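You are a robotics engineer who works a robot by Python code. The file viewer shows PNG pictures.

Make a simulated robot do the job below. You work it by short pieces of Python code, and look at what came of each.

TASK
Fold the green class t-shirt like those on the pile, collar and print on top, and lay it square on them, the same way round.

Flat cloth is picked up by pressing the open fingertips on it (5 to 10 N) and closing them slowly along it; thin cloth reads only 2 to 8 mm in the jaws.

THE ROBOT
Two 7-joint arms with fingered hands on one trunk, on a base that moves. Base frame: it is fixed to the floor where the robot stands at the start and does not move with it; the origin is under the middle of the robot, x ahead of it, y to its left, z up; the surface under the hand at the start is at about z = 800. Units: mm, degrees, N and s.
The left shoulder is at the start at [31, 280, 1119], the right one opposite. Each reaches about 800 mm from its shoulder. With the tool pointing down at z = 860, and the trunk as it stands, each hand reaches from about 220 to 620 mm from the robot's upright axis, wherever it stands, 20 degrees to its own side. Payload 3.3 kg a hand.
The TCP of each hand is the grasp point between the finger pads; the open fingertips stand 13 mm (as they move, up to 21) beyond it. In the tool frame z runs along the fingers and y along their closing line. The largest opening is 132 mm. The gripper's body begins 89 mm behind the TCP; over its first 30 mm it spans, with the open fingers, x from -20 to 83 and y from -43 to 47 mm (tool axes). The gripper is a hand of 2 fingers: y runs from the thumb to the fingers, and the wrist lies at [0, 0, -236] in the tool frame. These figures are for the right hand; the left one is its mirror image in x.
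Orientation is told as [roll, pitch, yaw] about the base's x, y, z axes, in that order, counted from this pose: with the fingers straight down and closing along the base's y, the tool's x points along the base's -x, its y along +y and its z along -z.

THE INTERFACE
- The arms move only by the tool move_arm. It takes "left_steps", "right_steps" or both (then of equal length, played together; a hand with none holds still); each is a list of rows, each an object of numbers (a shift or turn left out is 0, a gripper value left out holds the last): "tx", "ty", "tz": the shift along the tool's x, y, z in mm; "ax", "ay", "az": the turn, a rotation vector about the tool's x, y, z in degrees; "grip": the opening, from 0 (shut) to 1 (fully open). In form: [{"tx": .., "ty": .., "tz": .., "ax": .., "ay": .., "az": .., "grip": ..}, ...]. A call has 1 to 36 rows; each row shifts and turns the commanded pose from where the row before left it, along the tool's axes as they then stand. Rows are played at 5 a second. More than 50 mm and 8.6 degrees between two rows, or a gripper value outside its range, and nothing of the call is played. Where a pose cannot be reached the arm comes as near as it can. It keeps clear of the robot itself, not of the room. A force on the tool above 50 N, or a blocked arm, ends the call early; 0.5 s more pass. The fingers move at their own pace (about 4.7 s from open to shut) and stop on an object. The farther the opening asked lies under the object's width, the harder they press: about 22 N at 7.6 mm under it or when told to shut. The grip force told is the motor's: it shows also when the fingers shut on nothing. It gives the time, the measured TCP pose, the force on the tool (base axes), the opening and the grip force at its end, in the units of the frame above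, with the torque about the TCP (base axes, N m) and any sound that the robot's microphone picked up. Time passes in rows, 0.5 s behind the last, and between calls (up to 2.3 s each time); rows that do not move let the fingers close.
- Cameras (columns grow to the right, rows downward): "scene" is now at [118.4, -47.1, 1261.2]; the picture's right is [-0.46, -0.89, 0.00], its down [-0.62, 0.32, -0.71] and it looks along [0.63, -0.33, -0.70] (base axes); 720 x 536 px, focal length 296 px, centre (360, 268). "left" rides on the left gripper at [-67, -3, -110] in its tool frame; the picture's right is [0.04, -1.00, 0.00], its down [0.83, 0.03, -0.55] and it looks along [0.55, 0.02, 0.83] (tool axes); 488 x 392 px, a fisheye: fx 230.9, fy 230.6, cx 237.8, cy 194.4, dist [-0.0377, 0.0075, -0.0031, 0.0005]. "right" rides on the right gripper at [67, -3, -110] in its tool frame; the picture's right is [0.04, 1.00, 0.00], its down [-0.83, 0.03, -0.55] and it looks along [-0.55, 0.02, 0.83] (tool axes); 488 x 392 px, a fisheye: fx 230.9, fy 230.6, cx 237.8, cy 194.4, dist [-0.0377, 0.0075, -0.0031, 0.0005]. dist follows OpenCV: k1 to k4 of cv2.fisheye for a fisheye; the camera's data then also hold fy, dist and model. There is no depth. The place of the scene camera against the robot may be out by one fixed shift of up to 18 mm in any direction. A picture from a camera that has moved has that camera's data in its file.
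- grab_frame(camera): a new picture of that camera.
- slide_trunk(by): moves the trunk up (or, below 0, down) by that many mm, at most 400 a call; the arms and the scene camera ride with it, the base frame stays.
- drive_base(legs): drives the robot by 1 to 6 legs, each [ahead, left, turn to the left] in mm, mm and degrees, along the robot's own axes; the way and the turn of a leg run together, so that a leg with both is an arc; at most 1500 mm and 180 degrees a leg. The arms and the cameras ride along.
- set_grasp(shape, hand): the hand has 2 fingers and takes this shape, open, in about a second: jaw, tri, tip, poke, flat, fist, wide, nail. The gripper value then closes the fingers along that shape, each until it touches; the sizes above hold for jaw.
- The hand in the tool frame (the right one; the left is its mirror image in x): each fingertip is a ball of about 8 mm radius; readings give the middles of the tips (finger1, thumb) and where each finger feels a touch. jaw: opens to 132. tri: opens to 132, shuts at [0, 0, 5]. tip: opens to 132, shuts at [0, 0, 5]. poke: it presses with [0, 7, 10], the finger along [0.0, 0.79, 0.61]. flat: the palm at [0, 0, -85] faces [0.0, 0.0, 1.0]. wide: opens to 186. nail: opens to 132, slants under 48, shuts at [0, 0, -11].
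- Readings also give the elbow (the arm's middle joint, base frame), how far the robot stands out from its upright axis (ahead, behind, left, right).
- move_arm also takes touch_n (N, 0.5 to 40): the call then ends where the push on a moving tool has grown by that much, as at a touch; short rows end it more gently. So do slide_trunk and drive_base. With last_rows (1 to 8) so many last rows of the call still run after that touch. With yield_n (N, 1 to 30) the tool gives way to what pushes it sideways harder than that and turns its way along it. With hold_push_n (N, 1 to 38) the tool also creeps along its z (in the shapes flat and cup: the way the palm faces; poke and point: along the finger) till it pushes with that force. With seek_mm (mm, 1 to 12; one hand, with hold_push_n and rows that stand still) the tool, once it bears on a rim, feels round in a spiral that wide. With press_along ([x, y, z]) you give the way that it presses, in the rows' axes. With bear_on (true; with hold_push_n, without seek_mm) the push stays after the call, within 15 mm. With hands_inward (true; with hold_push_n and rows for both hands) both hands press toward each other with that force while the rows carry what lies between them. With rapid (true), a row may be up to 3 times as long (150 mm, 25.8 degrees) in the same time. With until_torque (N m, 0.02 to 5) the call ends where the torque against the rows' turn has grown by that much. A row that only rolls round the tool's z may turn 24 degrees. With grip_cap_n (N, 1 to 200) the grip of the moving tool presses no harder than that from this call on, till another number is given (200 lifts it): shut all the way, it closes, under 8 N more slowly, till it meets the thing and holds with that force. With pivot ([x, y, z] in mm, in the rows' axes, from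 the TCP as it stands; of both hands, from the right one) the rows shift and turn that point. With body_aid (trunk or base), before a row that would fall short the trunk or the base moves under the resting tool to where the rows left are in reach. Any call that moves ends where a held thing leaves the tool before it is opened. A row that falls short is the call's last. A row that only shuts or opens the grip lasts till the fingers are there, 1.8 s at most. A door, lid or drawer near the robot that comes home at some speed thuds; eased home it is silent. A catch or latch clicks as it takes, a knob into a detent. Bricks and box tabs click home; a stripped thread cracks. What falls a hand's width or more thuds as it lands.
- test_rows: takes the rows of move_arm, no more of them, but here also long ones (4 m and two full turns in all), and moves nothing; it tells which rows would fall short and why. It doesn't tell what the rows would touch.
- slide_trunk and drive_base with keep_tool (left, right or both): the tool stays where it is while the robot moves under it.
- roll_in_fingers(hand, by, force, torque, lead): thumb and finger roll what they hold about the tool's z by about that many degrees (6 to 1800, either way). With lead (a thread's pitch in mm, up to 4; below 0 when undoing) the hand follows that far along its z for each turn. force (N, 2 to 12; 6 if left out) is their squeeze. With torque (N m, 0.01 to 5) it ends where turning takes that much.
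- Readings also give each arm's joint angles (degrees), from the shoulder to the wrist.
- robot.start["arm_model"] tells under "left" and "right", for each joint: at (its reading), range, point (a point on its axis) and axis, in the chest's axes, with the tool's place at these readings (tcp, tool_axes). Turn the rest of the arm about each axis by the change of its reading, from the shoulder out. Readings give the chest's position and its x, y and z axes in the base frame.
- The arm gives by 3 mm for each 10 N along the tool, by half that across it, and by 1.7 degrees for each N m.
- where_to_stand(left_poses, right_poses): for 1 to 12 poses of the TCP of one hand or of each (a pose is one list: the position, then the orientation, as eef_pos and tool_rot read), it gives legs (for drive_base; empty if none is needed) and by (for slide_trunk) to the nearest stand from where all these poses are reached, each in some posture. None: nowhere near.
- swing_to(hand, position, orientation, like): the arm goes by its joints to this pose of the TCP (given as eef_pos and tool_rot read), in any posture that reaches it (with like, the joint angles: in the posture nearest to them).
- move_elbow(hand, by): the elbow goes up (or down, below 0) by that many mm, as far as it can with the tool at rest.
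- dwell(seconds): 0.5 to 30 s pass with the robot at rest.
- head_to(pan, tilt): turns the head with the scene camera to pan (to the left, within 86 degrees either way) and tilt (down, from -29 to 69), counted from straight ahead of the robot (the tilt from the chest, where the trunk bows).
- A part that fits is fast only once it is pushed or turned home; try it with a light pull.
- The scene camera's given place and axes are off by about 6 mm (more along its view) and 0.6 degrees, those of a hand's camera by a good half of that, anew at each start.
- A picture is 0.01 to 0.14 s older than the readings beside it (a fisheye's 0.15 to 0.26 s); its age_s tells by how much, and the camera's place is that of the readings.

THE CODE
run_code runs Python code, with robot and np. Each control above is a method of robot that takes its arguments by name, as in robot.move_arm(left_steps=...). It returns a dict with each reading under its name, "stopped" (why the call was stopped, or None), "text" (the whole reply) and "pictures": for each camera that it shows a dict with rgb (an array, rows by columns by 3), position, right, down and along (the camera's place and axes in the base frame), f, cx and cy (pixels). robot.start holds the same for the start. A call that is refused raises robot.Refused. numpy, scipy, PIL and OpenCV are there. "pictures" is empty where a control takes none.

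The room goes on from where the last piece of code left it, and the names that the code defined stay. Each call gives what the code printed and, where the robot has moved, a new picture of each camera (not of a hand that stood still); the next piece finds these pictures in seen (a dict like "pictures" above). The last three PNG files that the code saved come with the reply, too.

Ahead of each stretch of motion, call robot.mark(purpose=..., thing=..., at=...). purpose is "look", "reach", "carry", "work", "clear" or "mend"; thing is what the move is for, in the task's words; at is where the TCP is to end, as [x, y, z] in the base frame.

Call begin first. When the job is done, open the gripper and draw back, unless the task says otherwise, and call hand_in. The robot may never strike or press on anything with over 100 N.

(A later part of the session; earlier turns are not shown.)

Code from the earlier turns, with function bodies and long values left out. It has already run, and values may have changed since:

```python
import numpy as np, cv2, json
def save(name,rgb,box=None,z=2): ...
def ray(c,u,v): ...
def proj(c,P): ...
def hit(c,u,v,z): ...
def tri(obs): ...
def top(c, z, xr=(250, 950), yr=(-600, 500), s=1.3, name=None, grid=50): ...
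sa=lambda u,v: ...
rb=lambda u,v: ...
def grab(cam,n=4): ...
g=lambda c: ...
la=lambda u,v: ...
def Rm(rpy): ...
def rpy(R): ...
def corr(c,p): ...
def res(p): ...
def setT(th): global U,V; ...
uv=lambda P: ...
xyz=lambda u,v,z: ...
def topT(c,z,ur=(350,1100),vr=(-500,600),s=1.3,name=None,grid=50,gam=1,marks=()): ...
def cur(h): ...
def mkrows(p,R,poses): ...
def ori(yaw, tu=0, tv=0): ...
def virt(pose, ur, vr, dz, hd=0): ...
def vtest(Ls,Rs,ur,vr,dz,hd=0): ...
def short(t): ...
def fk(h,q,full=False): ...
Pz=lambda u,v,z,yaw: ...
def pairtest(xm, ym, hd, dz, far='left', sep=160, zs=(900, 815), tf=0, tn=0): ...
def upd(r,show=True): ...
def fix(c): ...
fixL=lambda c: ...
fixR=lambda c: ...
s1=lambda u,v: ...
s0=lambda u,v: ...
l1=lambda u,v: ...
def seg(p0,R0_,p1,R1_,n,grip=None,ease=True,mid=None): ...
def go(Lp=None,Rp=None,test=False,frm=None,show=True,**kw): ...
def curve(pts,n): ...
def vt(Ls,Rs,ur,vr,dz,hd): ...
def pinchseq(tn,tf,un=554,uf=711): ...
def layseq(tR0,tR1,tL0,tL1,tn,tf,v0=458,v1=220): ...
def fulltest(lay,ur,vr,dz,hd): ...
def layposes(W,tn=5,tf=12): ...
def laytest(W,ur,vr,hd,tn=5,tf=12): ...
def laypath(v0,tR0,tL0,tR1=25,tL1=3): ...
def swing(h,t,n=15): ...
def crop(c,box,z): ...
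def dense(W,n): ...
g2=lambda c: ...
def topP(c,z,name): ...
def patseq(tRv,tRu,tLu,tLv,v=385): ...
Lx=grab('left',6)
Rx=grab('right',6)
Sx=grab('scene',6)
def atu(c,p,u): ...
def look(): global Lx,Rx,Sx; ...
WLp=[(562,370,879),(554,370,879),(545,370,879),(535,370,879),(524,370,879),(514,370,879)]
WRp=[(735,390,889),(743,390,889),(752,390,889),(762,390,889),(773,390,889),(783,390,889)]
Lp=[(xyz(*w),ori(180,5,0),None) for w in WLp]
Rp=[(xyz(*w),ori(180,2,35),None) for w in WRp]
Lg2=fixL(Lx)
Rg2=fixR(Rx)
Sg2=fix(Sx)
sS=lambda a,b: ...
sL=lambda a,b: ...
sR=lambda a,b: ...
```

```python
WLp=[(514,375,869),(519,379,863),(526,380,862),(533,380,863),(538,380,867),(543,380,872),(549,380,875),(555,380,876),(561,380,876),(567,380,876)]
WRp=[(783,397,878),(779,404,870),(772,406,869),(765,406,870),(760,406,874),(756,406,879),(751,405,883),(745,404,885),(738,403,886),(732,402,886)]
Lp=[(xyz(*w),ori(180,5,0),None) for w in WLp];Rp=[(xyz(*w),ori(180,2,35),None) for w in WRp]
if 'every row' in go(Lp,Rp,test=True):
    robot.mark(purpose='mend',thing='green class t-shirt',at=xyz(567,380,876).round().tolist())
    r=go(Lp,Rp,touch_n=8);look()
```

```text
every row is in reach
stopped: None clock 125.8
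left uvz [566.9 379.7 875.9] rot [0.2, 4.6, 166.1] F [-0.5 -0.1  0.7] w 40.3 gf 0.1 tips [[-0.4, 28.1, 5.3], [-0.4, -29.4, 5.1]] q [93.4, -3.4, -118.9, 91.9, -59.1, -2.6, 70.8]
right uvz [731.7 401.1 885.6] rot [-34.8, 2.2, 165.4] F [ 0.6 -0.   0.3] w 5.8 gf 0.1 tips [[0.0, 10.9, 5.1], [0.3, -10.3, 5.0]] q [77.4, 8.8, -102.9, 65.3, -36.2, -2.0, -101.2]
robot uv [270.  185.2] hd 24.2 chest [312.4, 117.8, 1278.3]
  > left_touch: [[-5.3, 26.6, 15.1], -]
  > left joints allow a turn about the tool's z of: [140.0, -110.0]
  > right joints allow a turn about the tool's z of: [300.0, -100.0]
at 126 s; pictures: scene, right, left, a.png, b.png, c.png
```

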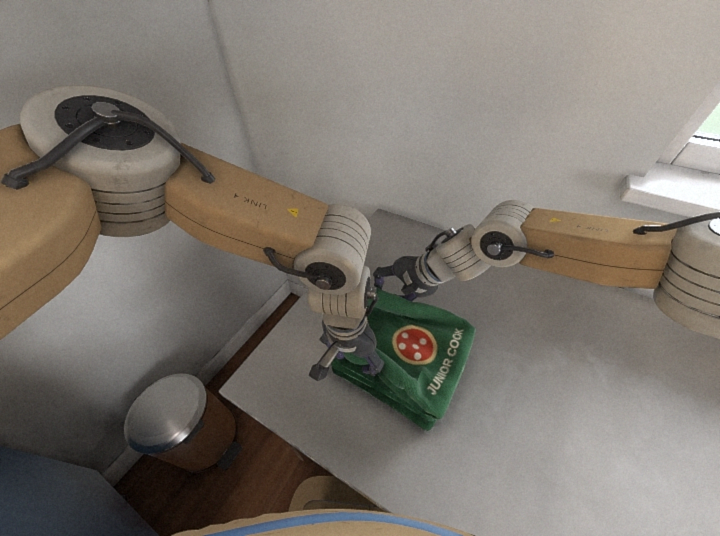

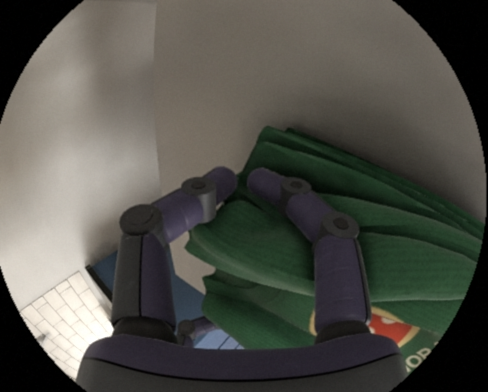

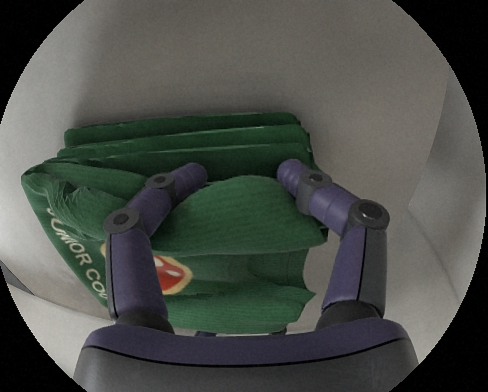

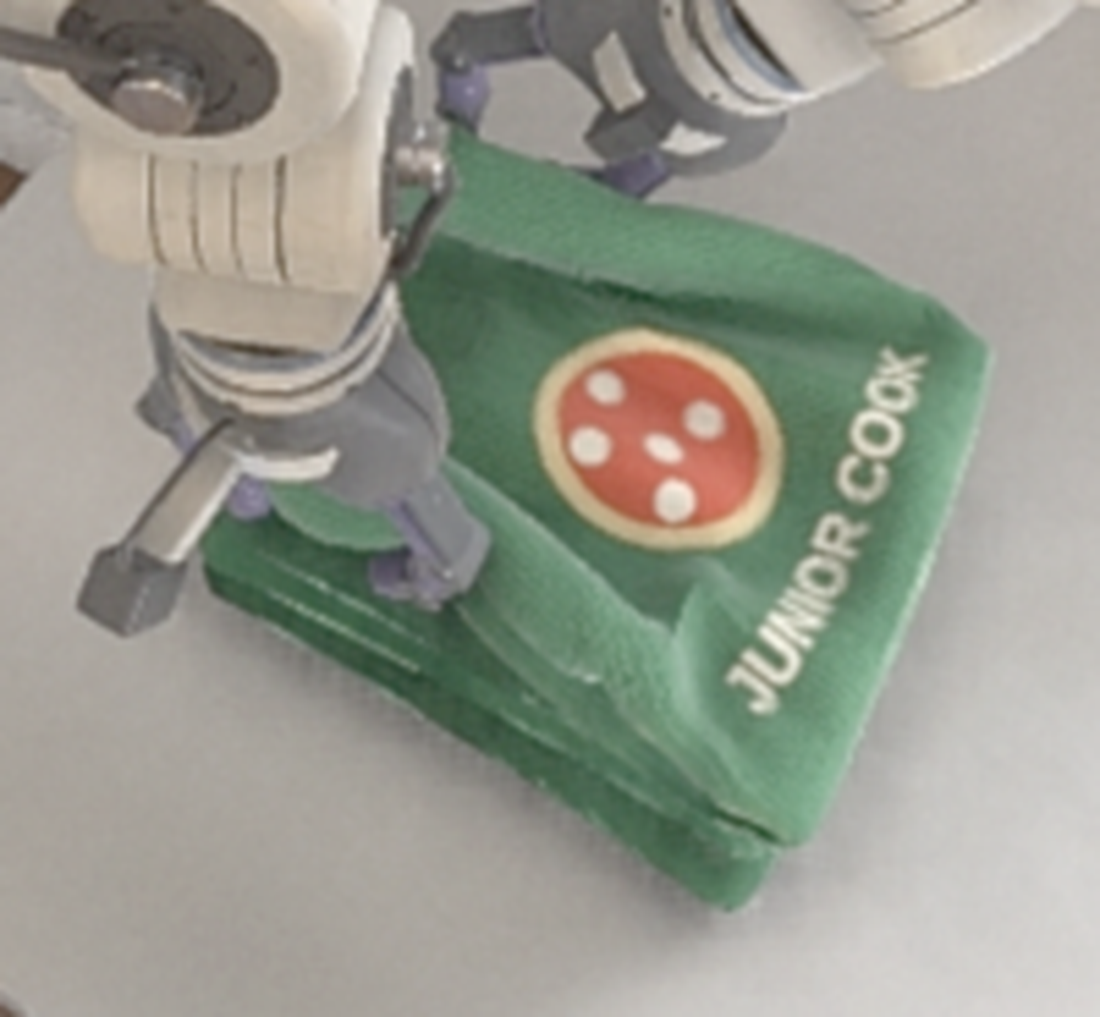

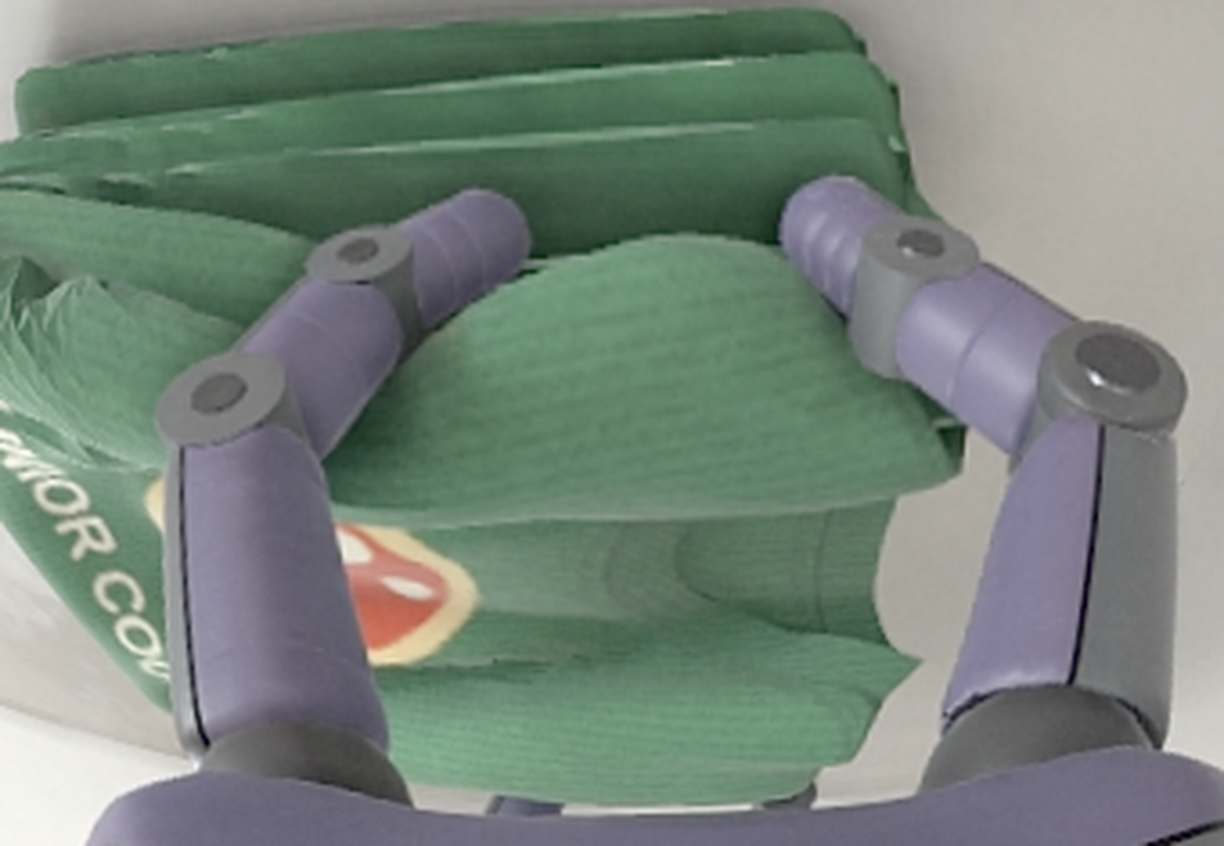

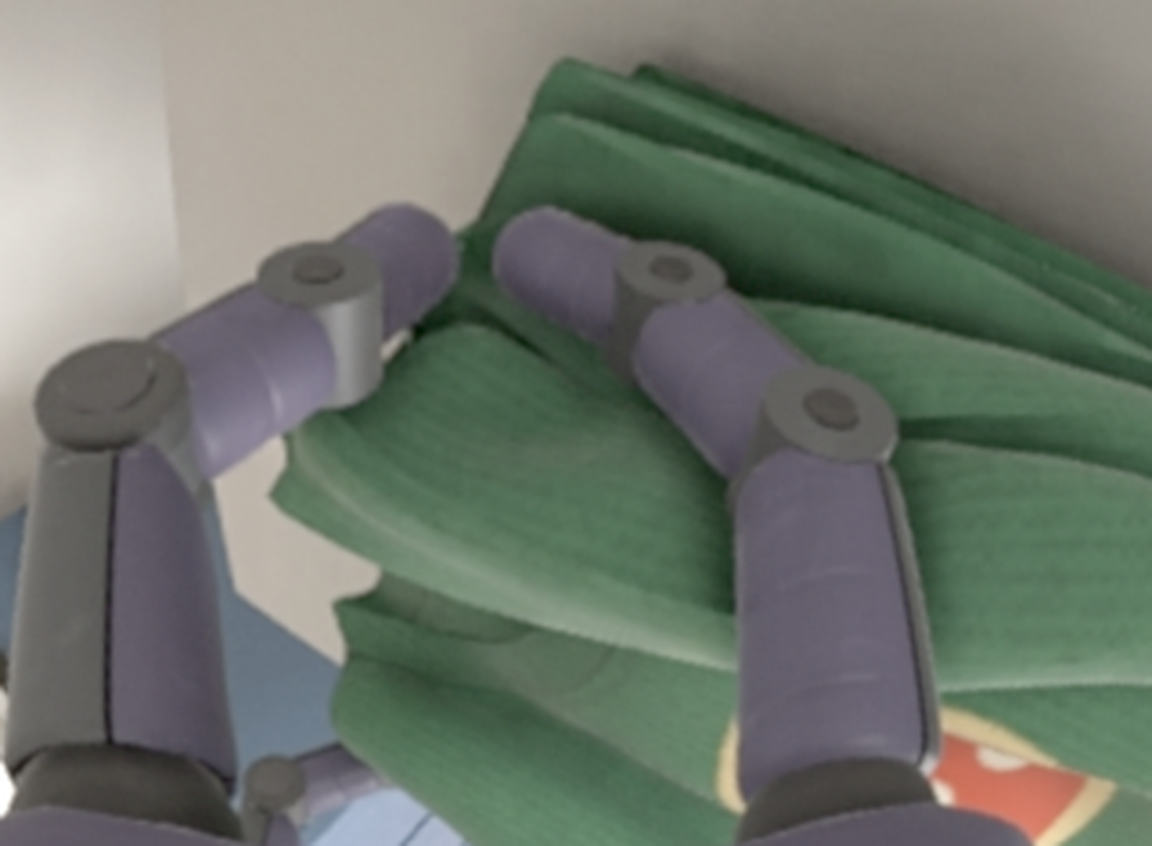

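```python
WLp=[(562,380,877),(554,380,878),(545,380,879),(534,380,881),(522,382,887),(511,390,903),(503,408,928),(499,435,955),(498,465,978),(498,490,992),(498,500,997)]
WRp=[(737,402,887),(745,402,888),(754,402,890),(765,402,892),(776,400,899),(784,394,915),(787,380,940),(784,360,966),(777,340,987),(770,325,1000),(767,318,1004)]
Lp=[(xyz(*w),ori(180,5,0),None if i<5 else 0.6) for i,w in enumerate(WLp)];Rp=[(xyz(*w),ori(180,2,35-max(0,i-4)*2.5),None if i<5 else 0.35) for i,w in enumerate(WRp)]
if 'every row' in go(Lp,Rp,test=True):
    robot.mark(purpose='clear',thing='green class t-shirt',at=xyz(498,500,997).round().tolist())
    r=go(Lp,Rp)
    Lx=grab('left',6);Rx=grab('right',6);Sx=grab('scene',6)
    save('a.png',g2(Sx),(305,265,495,450),6);save('b.png',g2(Lx),(20,110,300,345),4.2);save('c.png',g2(Rx),(120,110,400,345),4.2)
```

```text
every row is in reach
stopped: None clock 128.8
left uvz [497.1 500.  996.9] rot [0.1, 5.2, 166.1] F [-0.  -0.2 -0.1] w 78.3 gf 0.2 tips [[0.3, 46.6, 4.8], [0.4, -48.3, 5.4]] q [114.0, 26.6, -114.9, 124.0, -65.3, 4.7, 70.9]
right uvz [ 767.5  318.4 1004.5] rot [-20.0, 2.0, 165.7] F [ 0.1  0.1 -0.3] w 46.6 gf 0.0 tips [[-0.5, 30.9, 5.5], [-0.1, -32.4, 5.5]] q [98.4, 13.7, -101.5, 72.1, -62.6, 10.0, -93.8]
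robot uv [270.  185.2] hd 24.2 chest [312.3, 118.4, 1277.7]
  > left joints allow a turn about the tool's z of: [240.0, -100.0]
  > right joints allow a turn about the tool's z of: [280.0, -100.0]
at 129 s; pictures: scene, right, left, a.png, b.png, c.png
```

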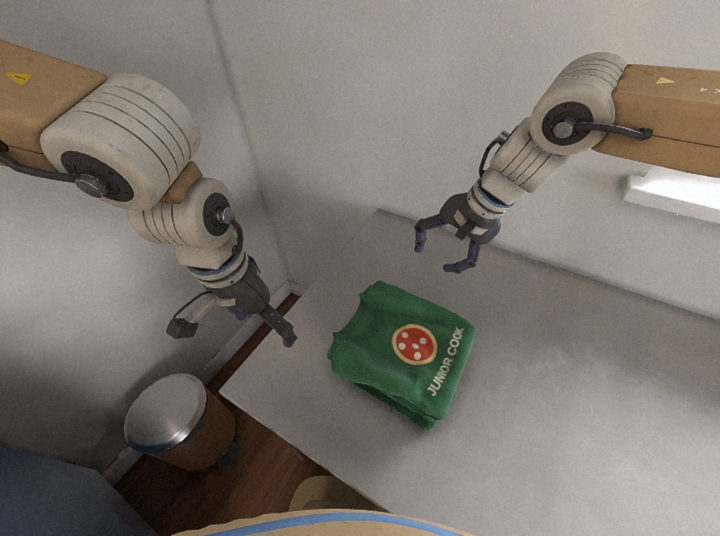

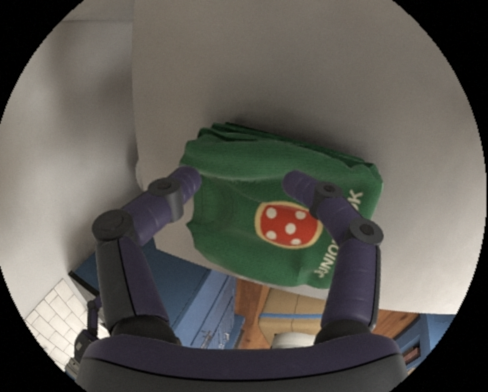

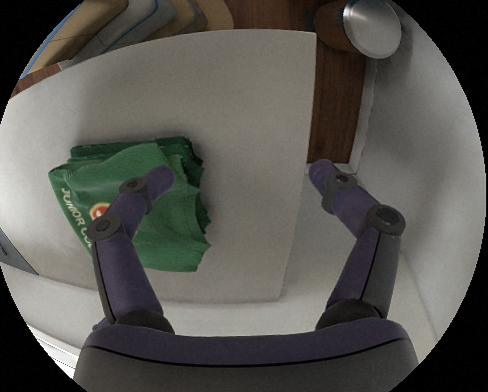

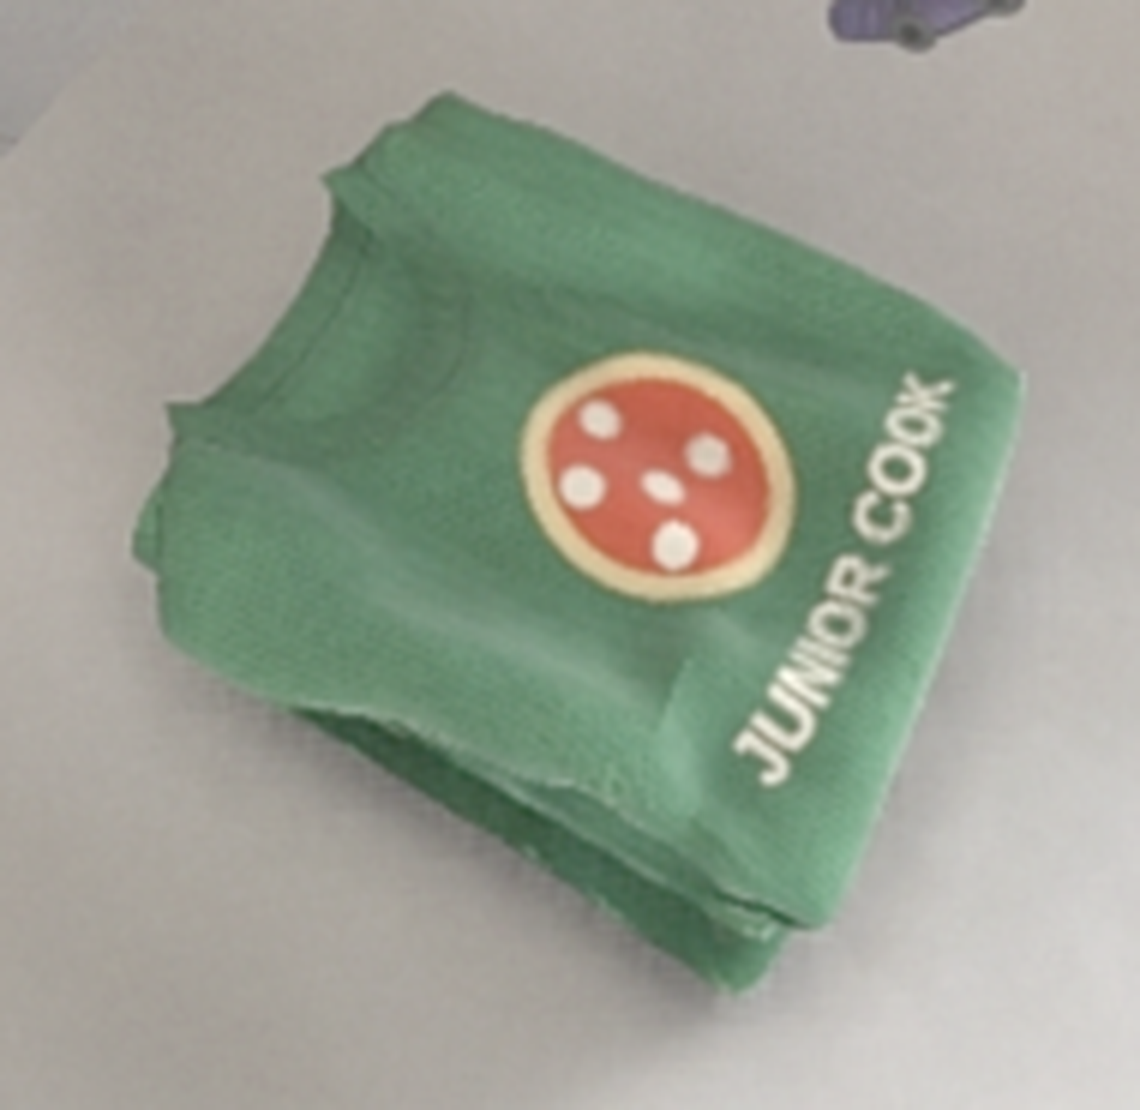

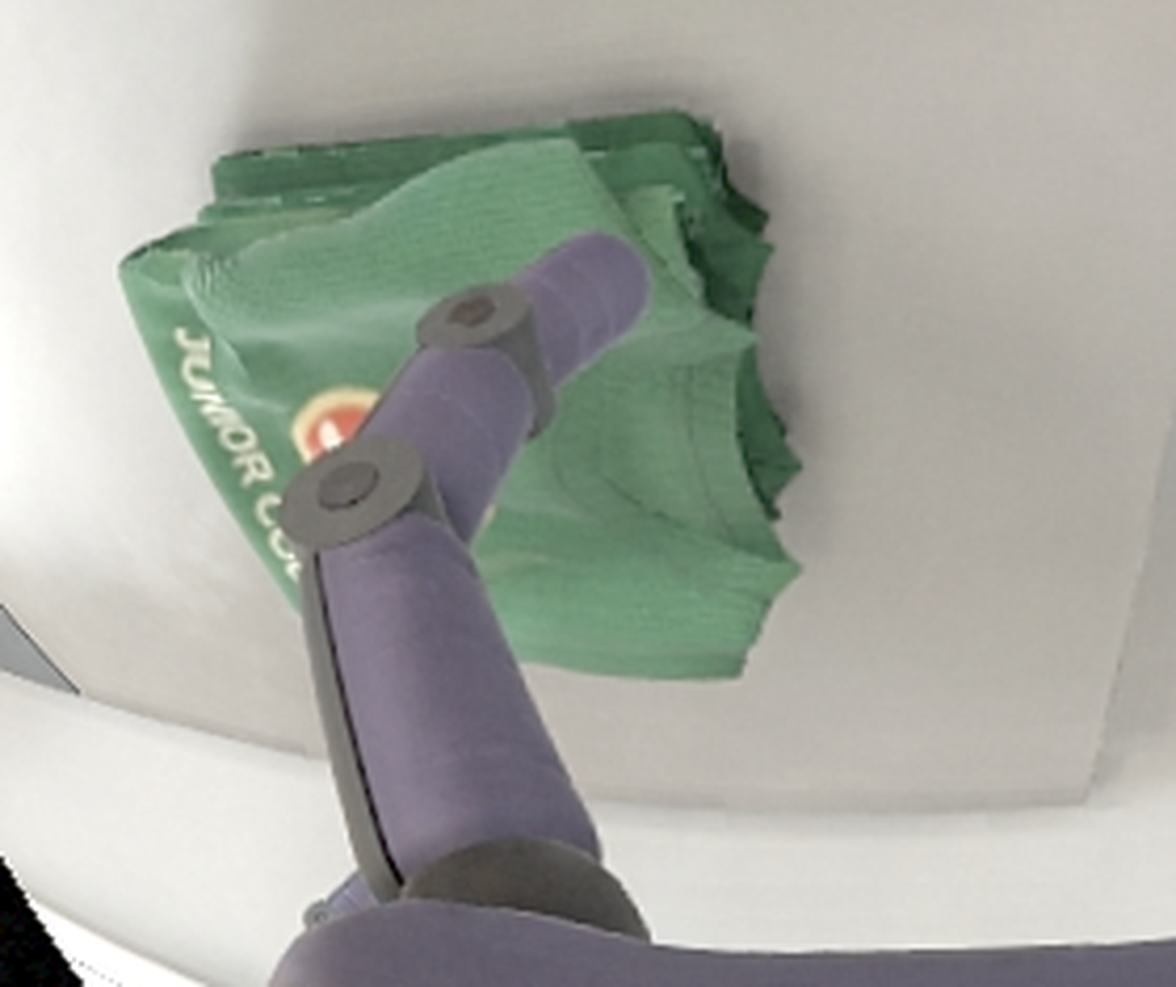

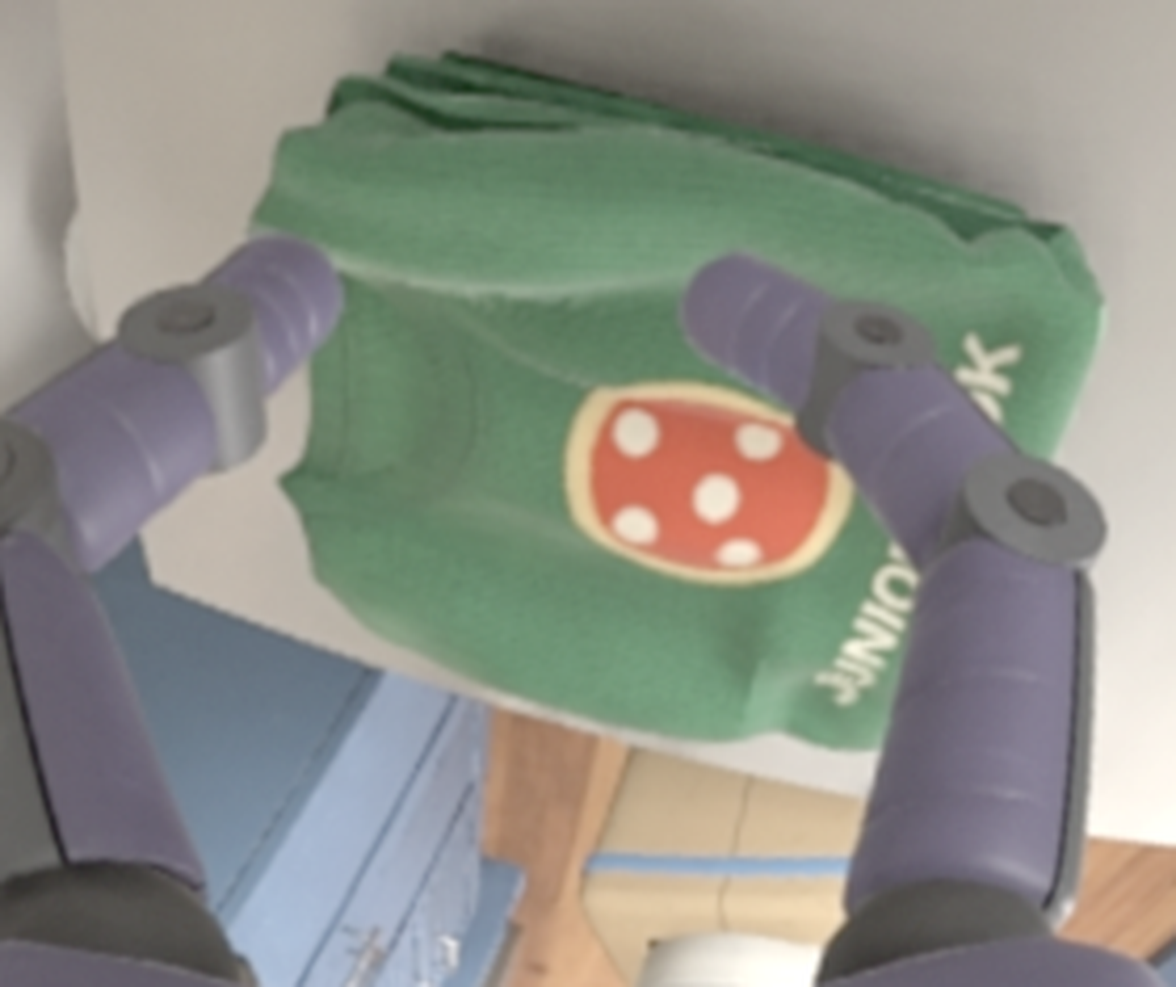

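```python
Lh=fixL(Lx);Rh=fixR(Rx);Sh=fix(Sx)
sS=lambda a,b:(Sh,305+a/6-.42,265+b/6-.42);sL=lambda a,b:(Lh,20+a/4.2-.38,110+b/4.2-.38);sR=lambda a,b:(Rh,120+a/4.2-.38,110+b/4.2-.38)
for nm,obs in[('collar near',[sS(166,404),sL(757,340),sR(278,482)]),('collar far',[sS(322,178),sL(802,570)]),('far shoulder',[sS(447,91),sL(742,678),sR(281,133)]),('near shoulder',[sS(168,638),sL(572,140)]),('hem near',[sS(134,555),sL(675,187)]),('fold near',[sS(822,925),sL(120,266)]),('fold far',[sS(1023,375),sR(1103,300)]),('dot',[sS(662,487),sR(716,498)])]:
    P,e=tri(obs);print(nm,uv(P).round(1),np.round(e,1))
print('pile bottom corner now',uv(hit(*sS(742,993),803)).round(0),'before',uv(hit(*s1(1015,890),803)).round(0))
topP(Sh,880,'a.png');topP(Rh,880,'b.png');topP(Lh,870,'c.png')
```

```text
collar near [598.5 446.9 875. ] [1.2 1.1 0.6]
collar far [707.4 448.  874.7] [0.1 0.1]
far shoulder [746.6 419.2 900. ] [1.8 1.6 1.1]
near shoulder [532.4 403.3 869. ] [2.1 2.1]
hem near [552.  429.1 864.1] [1.7 1.7]
fold near [552.  202.1 874.8] [1.2 1.2]
fold far [741.  201.8 889.7] [0.3 0.3]
dot [648.9 289.8 883. ] [0.2 0.2]
pile bottom corner now [549. 211. 803.] before [548. 219. 803.]
at 129 s; pictures: a.png, b.png, c.png
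```

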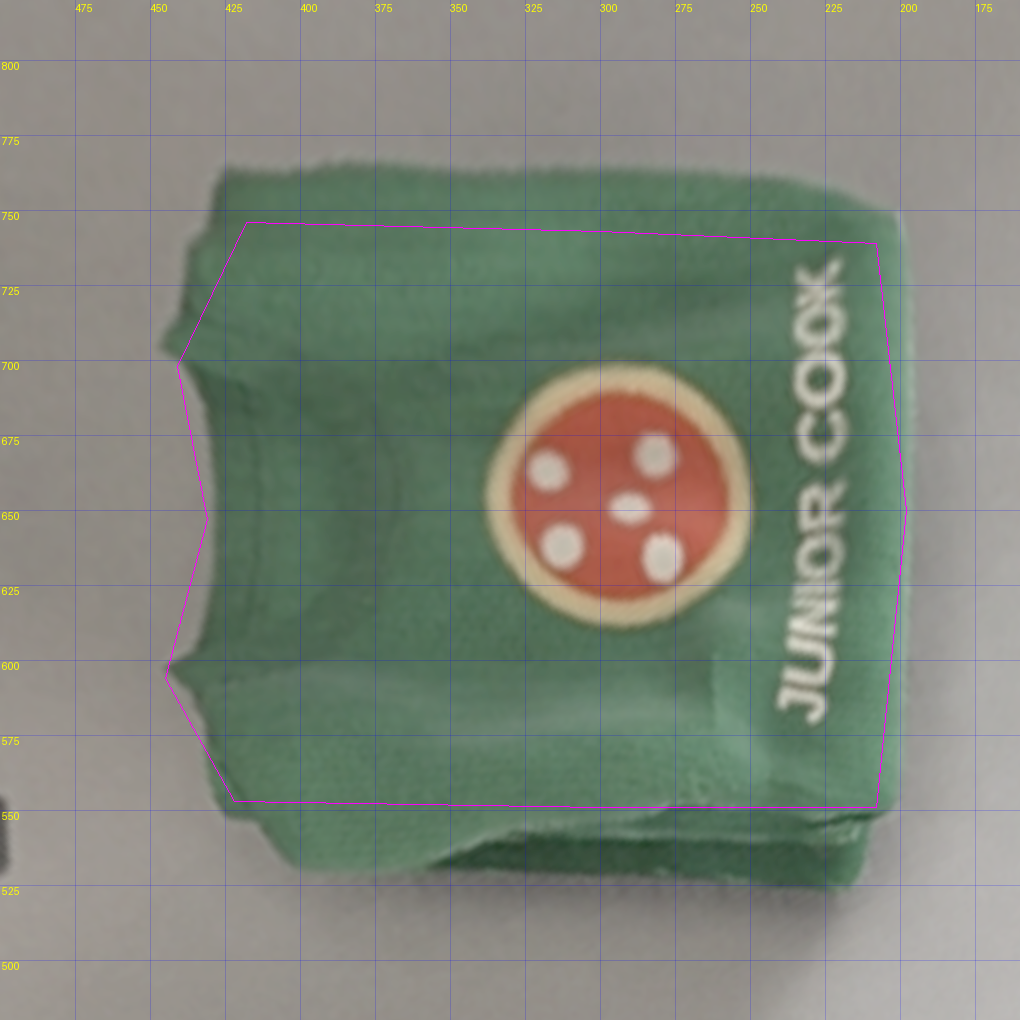

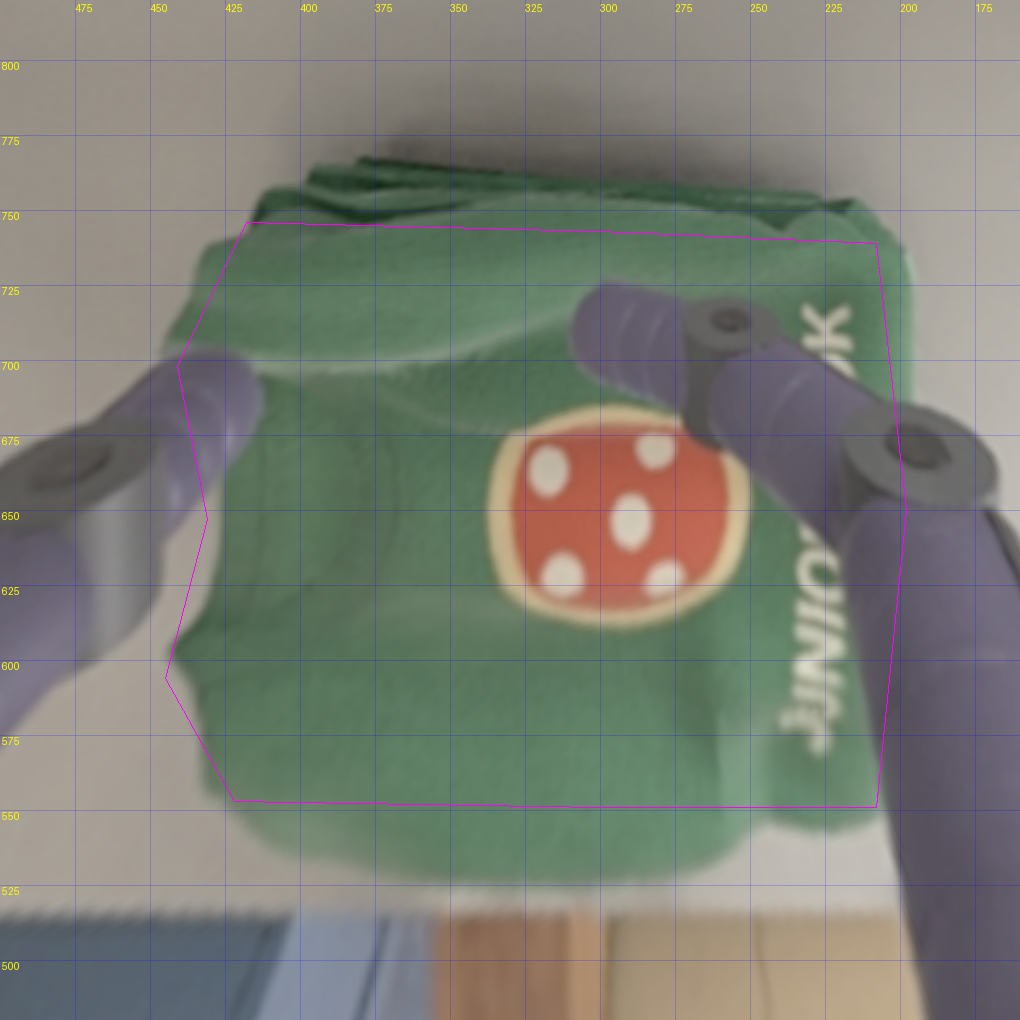

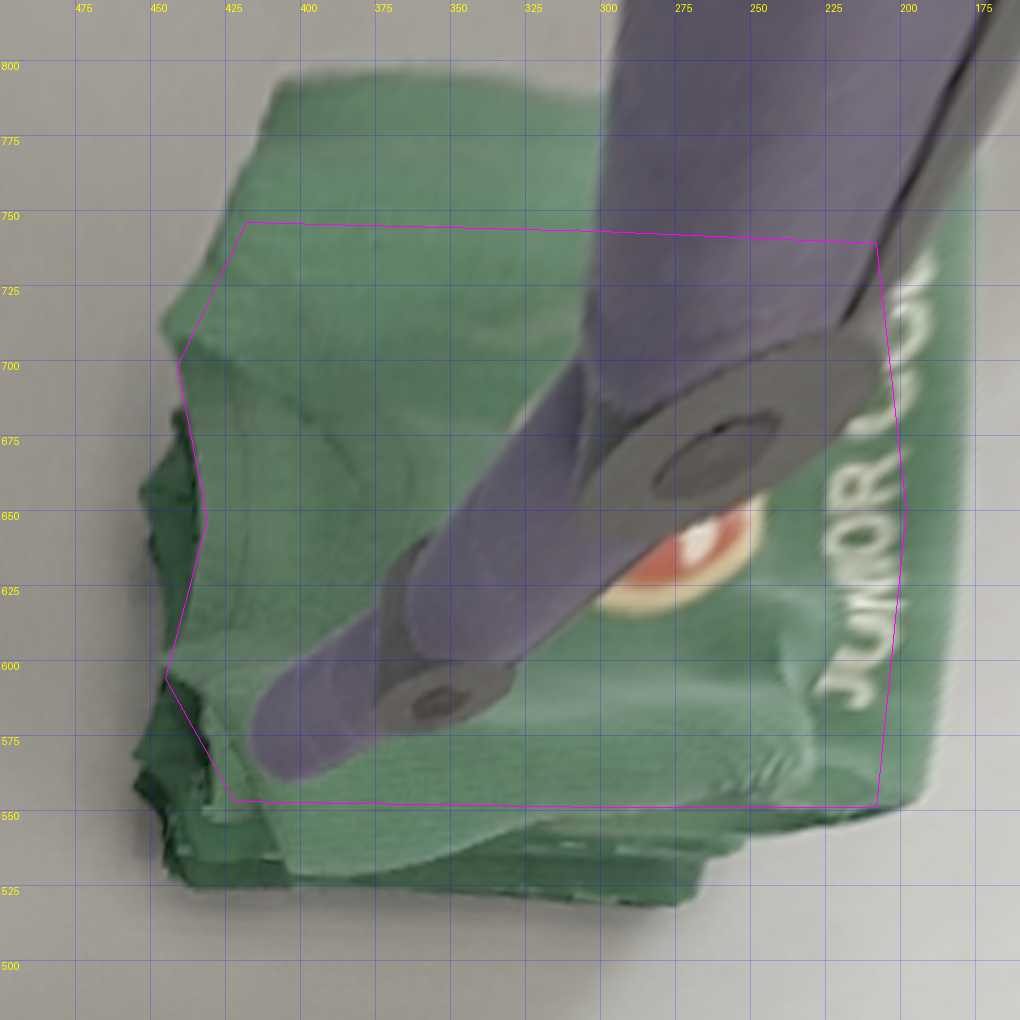

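```python
Rp=seg(*cur('right'),xyz(736,400,928),ori(180,2,35),9,0.04,mid=xyz(740,395,985))
Rq=[(xyz(*w),ori(180,2,35),None) for w in[(735,400,919),(733,400,910),(731,400,902),(729,400,895),(728,400,890),(728,400,886)]]
if 'every row' in go(None,Rp+Rq,test=True):
    robot.mark(purpose='mend',thing='green class t-shirt',at=xyz(728,400,888).round().tolist())
    r=go(None,Rp,show=False);r=go(None,Rq,touch_n=4)
    p=uv(cur('right')[0])
    Rp=[(xyz(*w),ori(180,2,35),None) for w in[(p[0],400,p[2]+6),(p[0],400,p[2]+16),(p[0]+1,398,p[2]+32),(p[0]+6,392,p[2]+52),(p[0]+14,382,p[2]+72),(p[0]+22,372,p[2]+86)]]
    robot.mark(purpose='clear',thing='green class t-shirt',at=Rp[-1][0].round().tolist())
    r=go(None,Rp)
    Lx=grab('left',6);Rx=grab('right',6);Sx=grab('scene',6)
    save('a.png',g2(Sx),(305,265,495,450),6);save('b.png',g2(Lx),(20,110,300,345),4.2);save('c.png',g2(Rx),(160,110,440,345),4.2)
```

```text
every row is in reach
stopped: None clock 133.8
left uvz [496.8 499.9 996.8] rot [0.0, 5.2, 166.1] F [-0.   0.2 -0.1] w 78.3 gf 0.1 tips [[0.3, 46.6, 4.8], [0.4, -48.3, 5.4]] q [113.9, 26.5, -114.9, 124.0, -65.3, 4.6, 70.9]
right uvz [728.1 399.8 886.8] rot [-35.0, 1.7, 165.4] F [ 0.4 -0.6  1.7] w 4.9 gf 0.1 tips [[0.9, 8.1, 5.8], [0.0, -10.5, 4.1]] q [77.6, 9.5, -103.0, 66.6, -36.2, -2.0, -100.5]
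robot uv [270.  185.2] hd 24.2 chest [311.9, 118.6, 1277.7]
  > right joints allow a turn about the tool's z of: [310.0, -100.0]
stopped: None clock 135.5
left uvz [497.1 499.8 996.7] rot [0.0, 5.2, 166.1] F [-0.1 -0.  -0.1] w 78.3 gf 0.1 tips [[0.3, 46.6, 4.8], [0.4, -48.3, 5.4]] q [113.9, 26.5, -114.9, 124.0, -65.3, 4.6, 70.9]
right uvz [750.2 371.3 972.1] rot [-35.2, 2.1, 165.4] F [-0.1 -0.1 -0.2] w 5.6 gf 0.1 tips [[-0.4, 9.9, 5.6], [0.0, -10.5, 4.1]] q [87.5, 18.1, -98.4, 78.4, -44.9, 0.0, -95.6]
robot uv [270.  185.2] hd 24.2 chest [312.2, 118.3, 1277.7]
  > right joints allow a turn about the tool's z of: [300.0, -100.0]
at 136 s; pictures: scene, right, a.png, b.png, c.png
```

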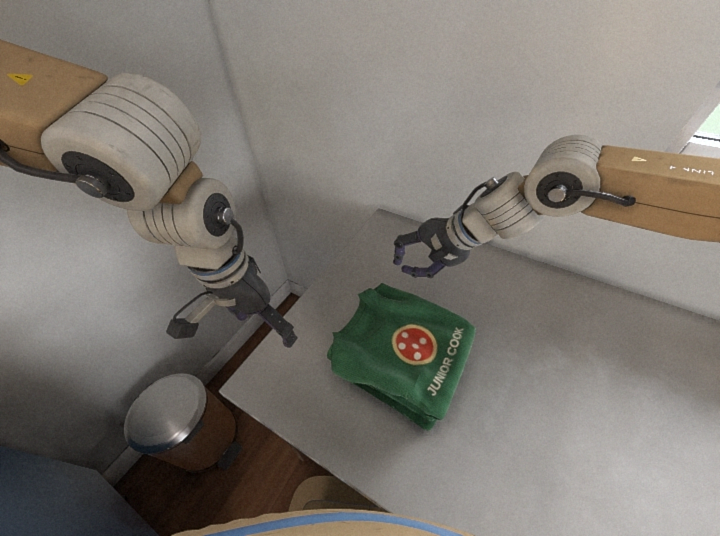

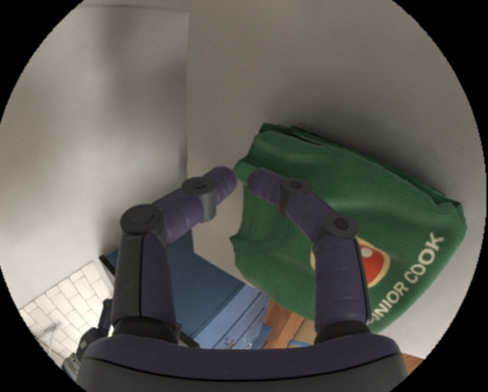

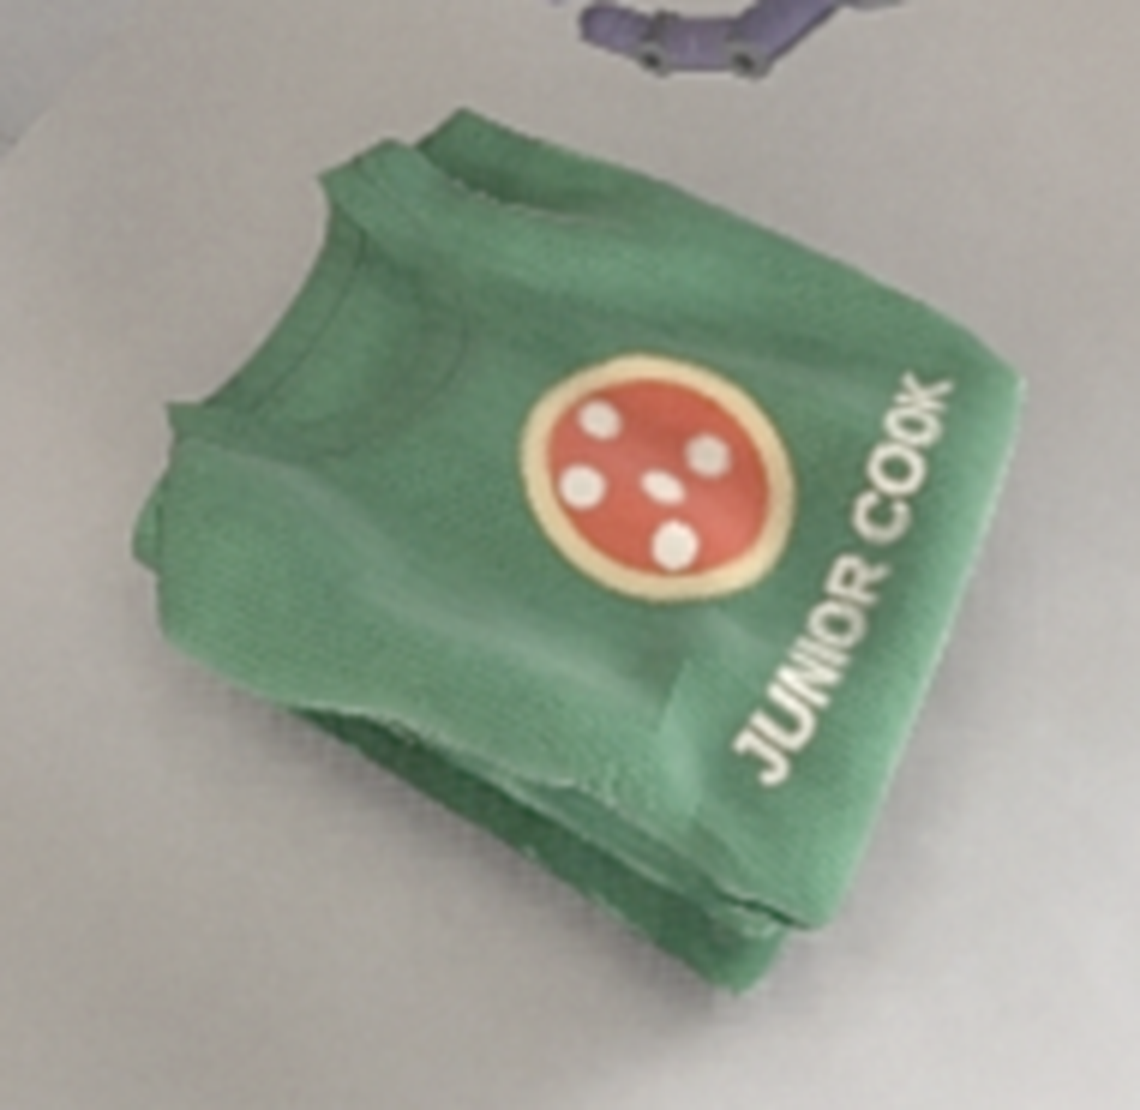

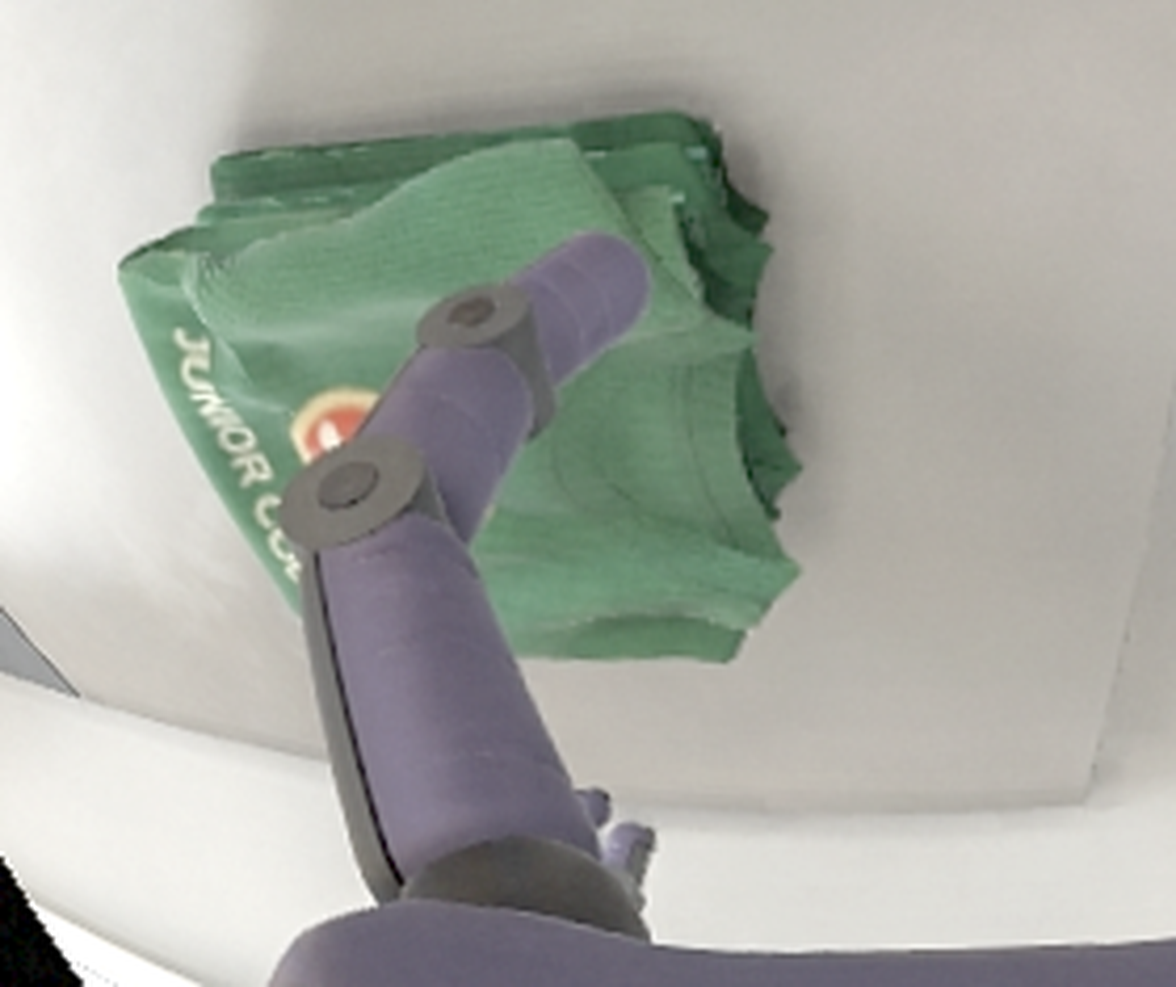

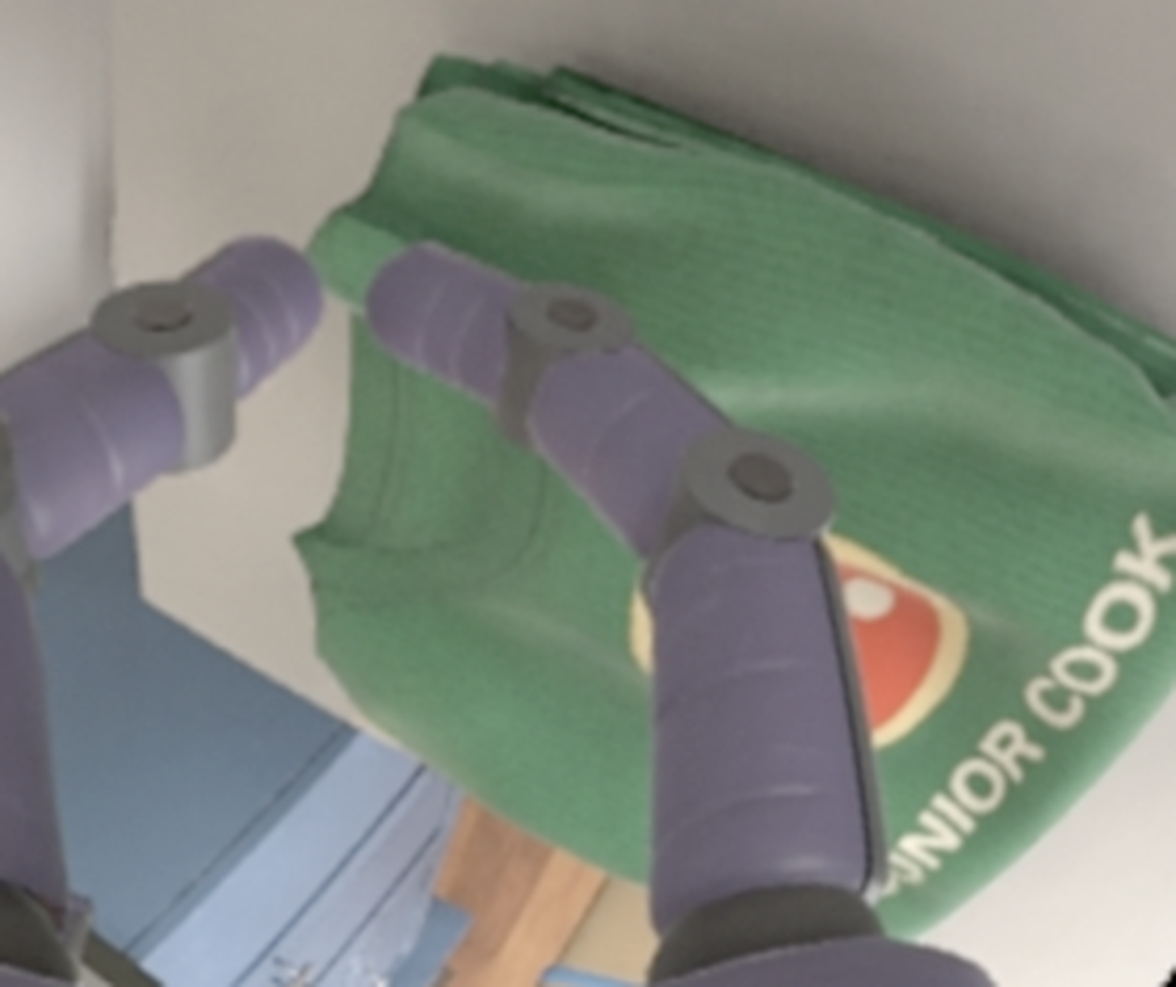

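```python
Rp=seg(*cur('right'),xyz(732,322,928),ori(180,2,35),5,None,mid=xyz(735,325,965))
Rq=[(xyz(*w),ori(180,2,35),None) for w in[(731,322,919),(730,322,910),(728,322,903),(727,322,897),(726,322,892),(726,322,888)]]
if 'every row' in go(None,Rp+Rq,test=True):
    robot.mark(purpose='mend',thing='green class t-shirt',at=xyz(726,322,889).round().tolist())
    r=go(None,Rp,show=False);r=go(None,Rq,touch_n=4)
    p=uv(cur('right')[0])
    Wc=[(p[0],322,p[2]+6,35,None),(p[0],322,p[2]+17,35,None),(p[0],320,p[2]+34,35,None),(729,314,946,33,None),(733,302,970,30,.2),(737,286,992,26,.35),(740,266,1010,22,.5),(741,246,1022,18,.6),(741,230,1028,15,.6),(741,222,1030,14,.6)]
    Rp=[(xyz(*w[:3]),ori(180,2,w[3]),w[4]) for w in Wc]+[(xyz(741,222,1030),ori(180,2,14),.6)]*3
    if 'every row' in go(None,Rp,test=True):
        robot.mark(purpose='clear',thing='green class t-shirt',at=Rp[-1][0].round().tolist())
        r=go(None,Rp)
    Lx=grab('left',6);Rx=grab('right',6);Sx=grab('scene',6)
    save('a.png',g2(Sx),(305,265,495,450),6);save('b.png',g2(Lx),(20,110,300,345),4.2);save('c.png',g2(Rx),(70,90,350,325),4.2)
```

```text
every row is in reach
stopped: None clock 139.2
left uvz [497.1 499.7 996.8] rot [0.0, 5.2, 166.1] F [ 0.1  0.  -0.1] w 78.3 gf 0.1 tips [[0.3, 46.6, 4.8], [0.4, -48.3, 5.4]] q [113.9, 26.5, -114.9, 124.0, -65.3, 4.6, 70.9]
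right uvz [726.4 322.  888. ] rot [-34.8, 2.0, 165.4] F [ 0.8 -0.1  1. ] w 4.7 gf 0.1 tips [[0.2, 9.4, 5.4], [0.0, -10.5, 4.1]] q [77.1, 25.6, -102.0, 86.1, -36.0, -7.8, -101.7]
robot uv [270.  185.2] hd 24.2 chest [312.0, 118.1, 1277.7]
  > right joints allow a turn about the tool's z of: [340.0, -90.0]
every row is in reach
stopped: None clock 141.9
left uvz [497.2 499.6 996.8] rot [0.0, 5.2, 166.1] F [ 0.2 -0.  -0.2] w 78.3 gf 0.1 tips [[0.3, 46.6, 4.8], [0.4, -48.3, 5.4]] q [114.0, 26.5, -114.9, 124.0, -65.3, 4.7, 70.9]
right uvz [ 741.2  222.  1030.1] rot [-14.0, 1.9, 165.8] F [ 0.3 -0.2 -0.3] w 77.9 gf 0.0 tips [[-0.3, 47.6, 5.6], [-0.2, -47.4, 3.3]] q [104.7, 28.1, -100.3, 96.0, -71.0, 9.2, -85.8]
robot uv [270.  185.2] hd 24.2 chest [312.1, 118.0, 1277.5]
  > left_mean force: [-0.03, 0.0, -0.1]
  > right_mean force: [0.23, -0.19, -0.23]
  > right joints allow a turn about the tool's z of: [260.0, -90.0]
at 142 s; pictures: scene, right, a.png, b.png, c.png
```

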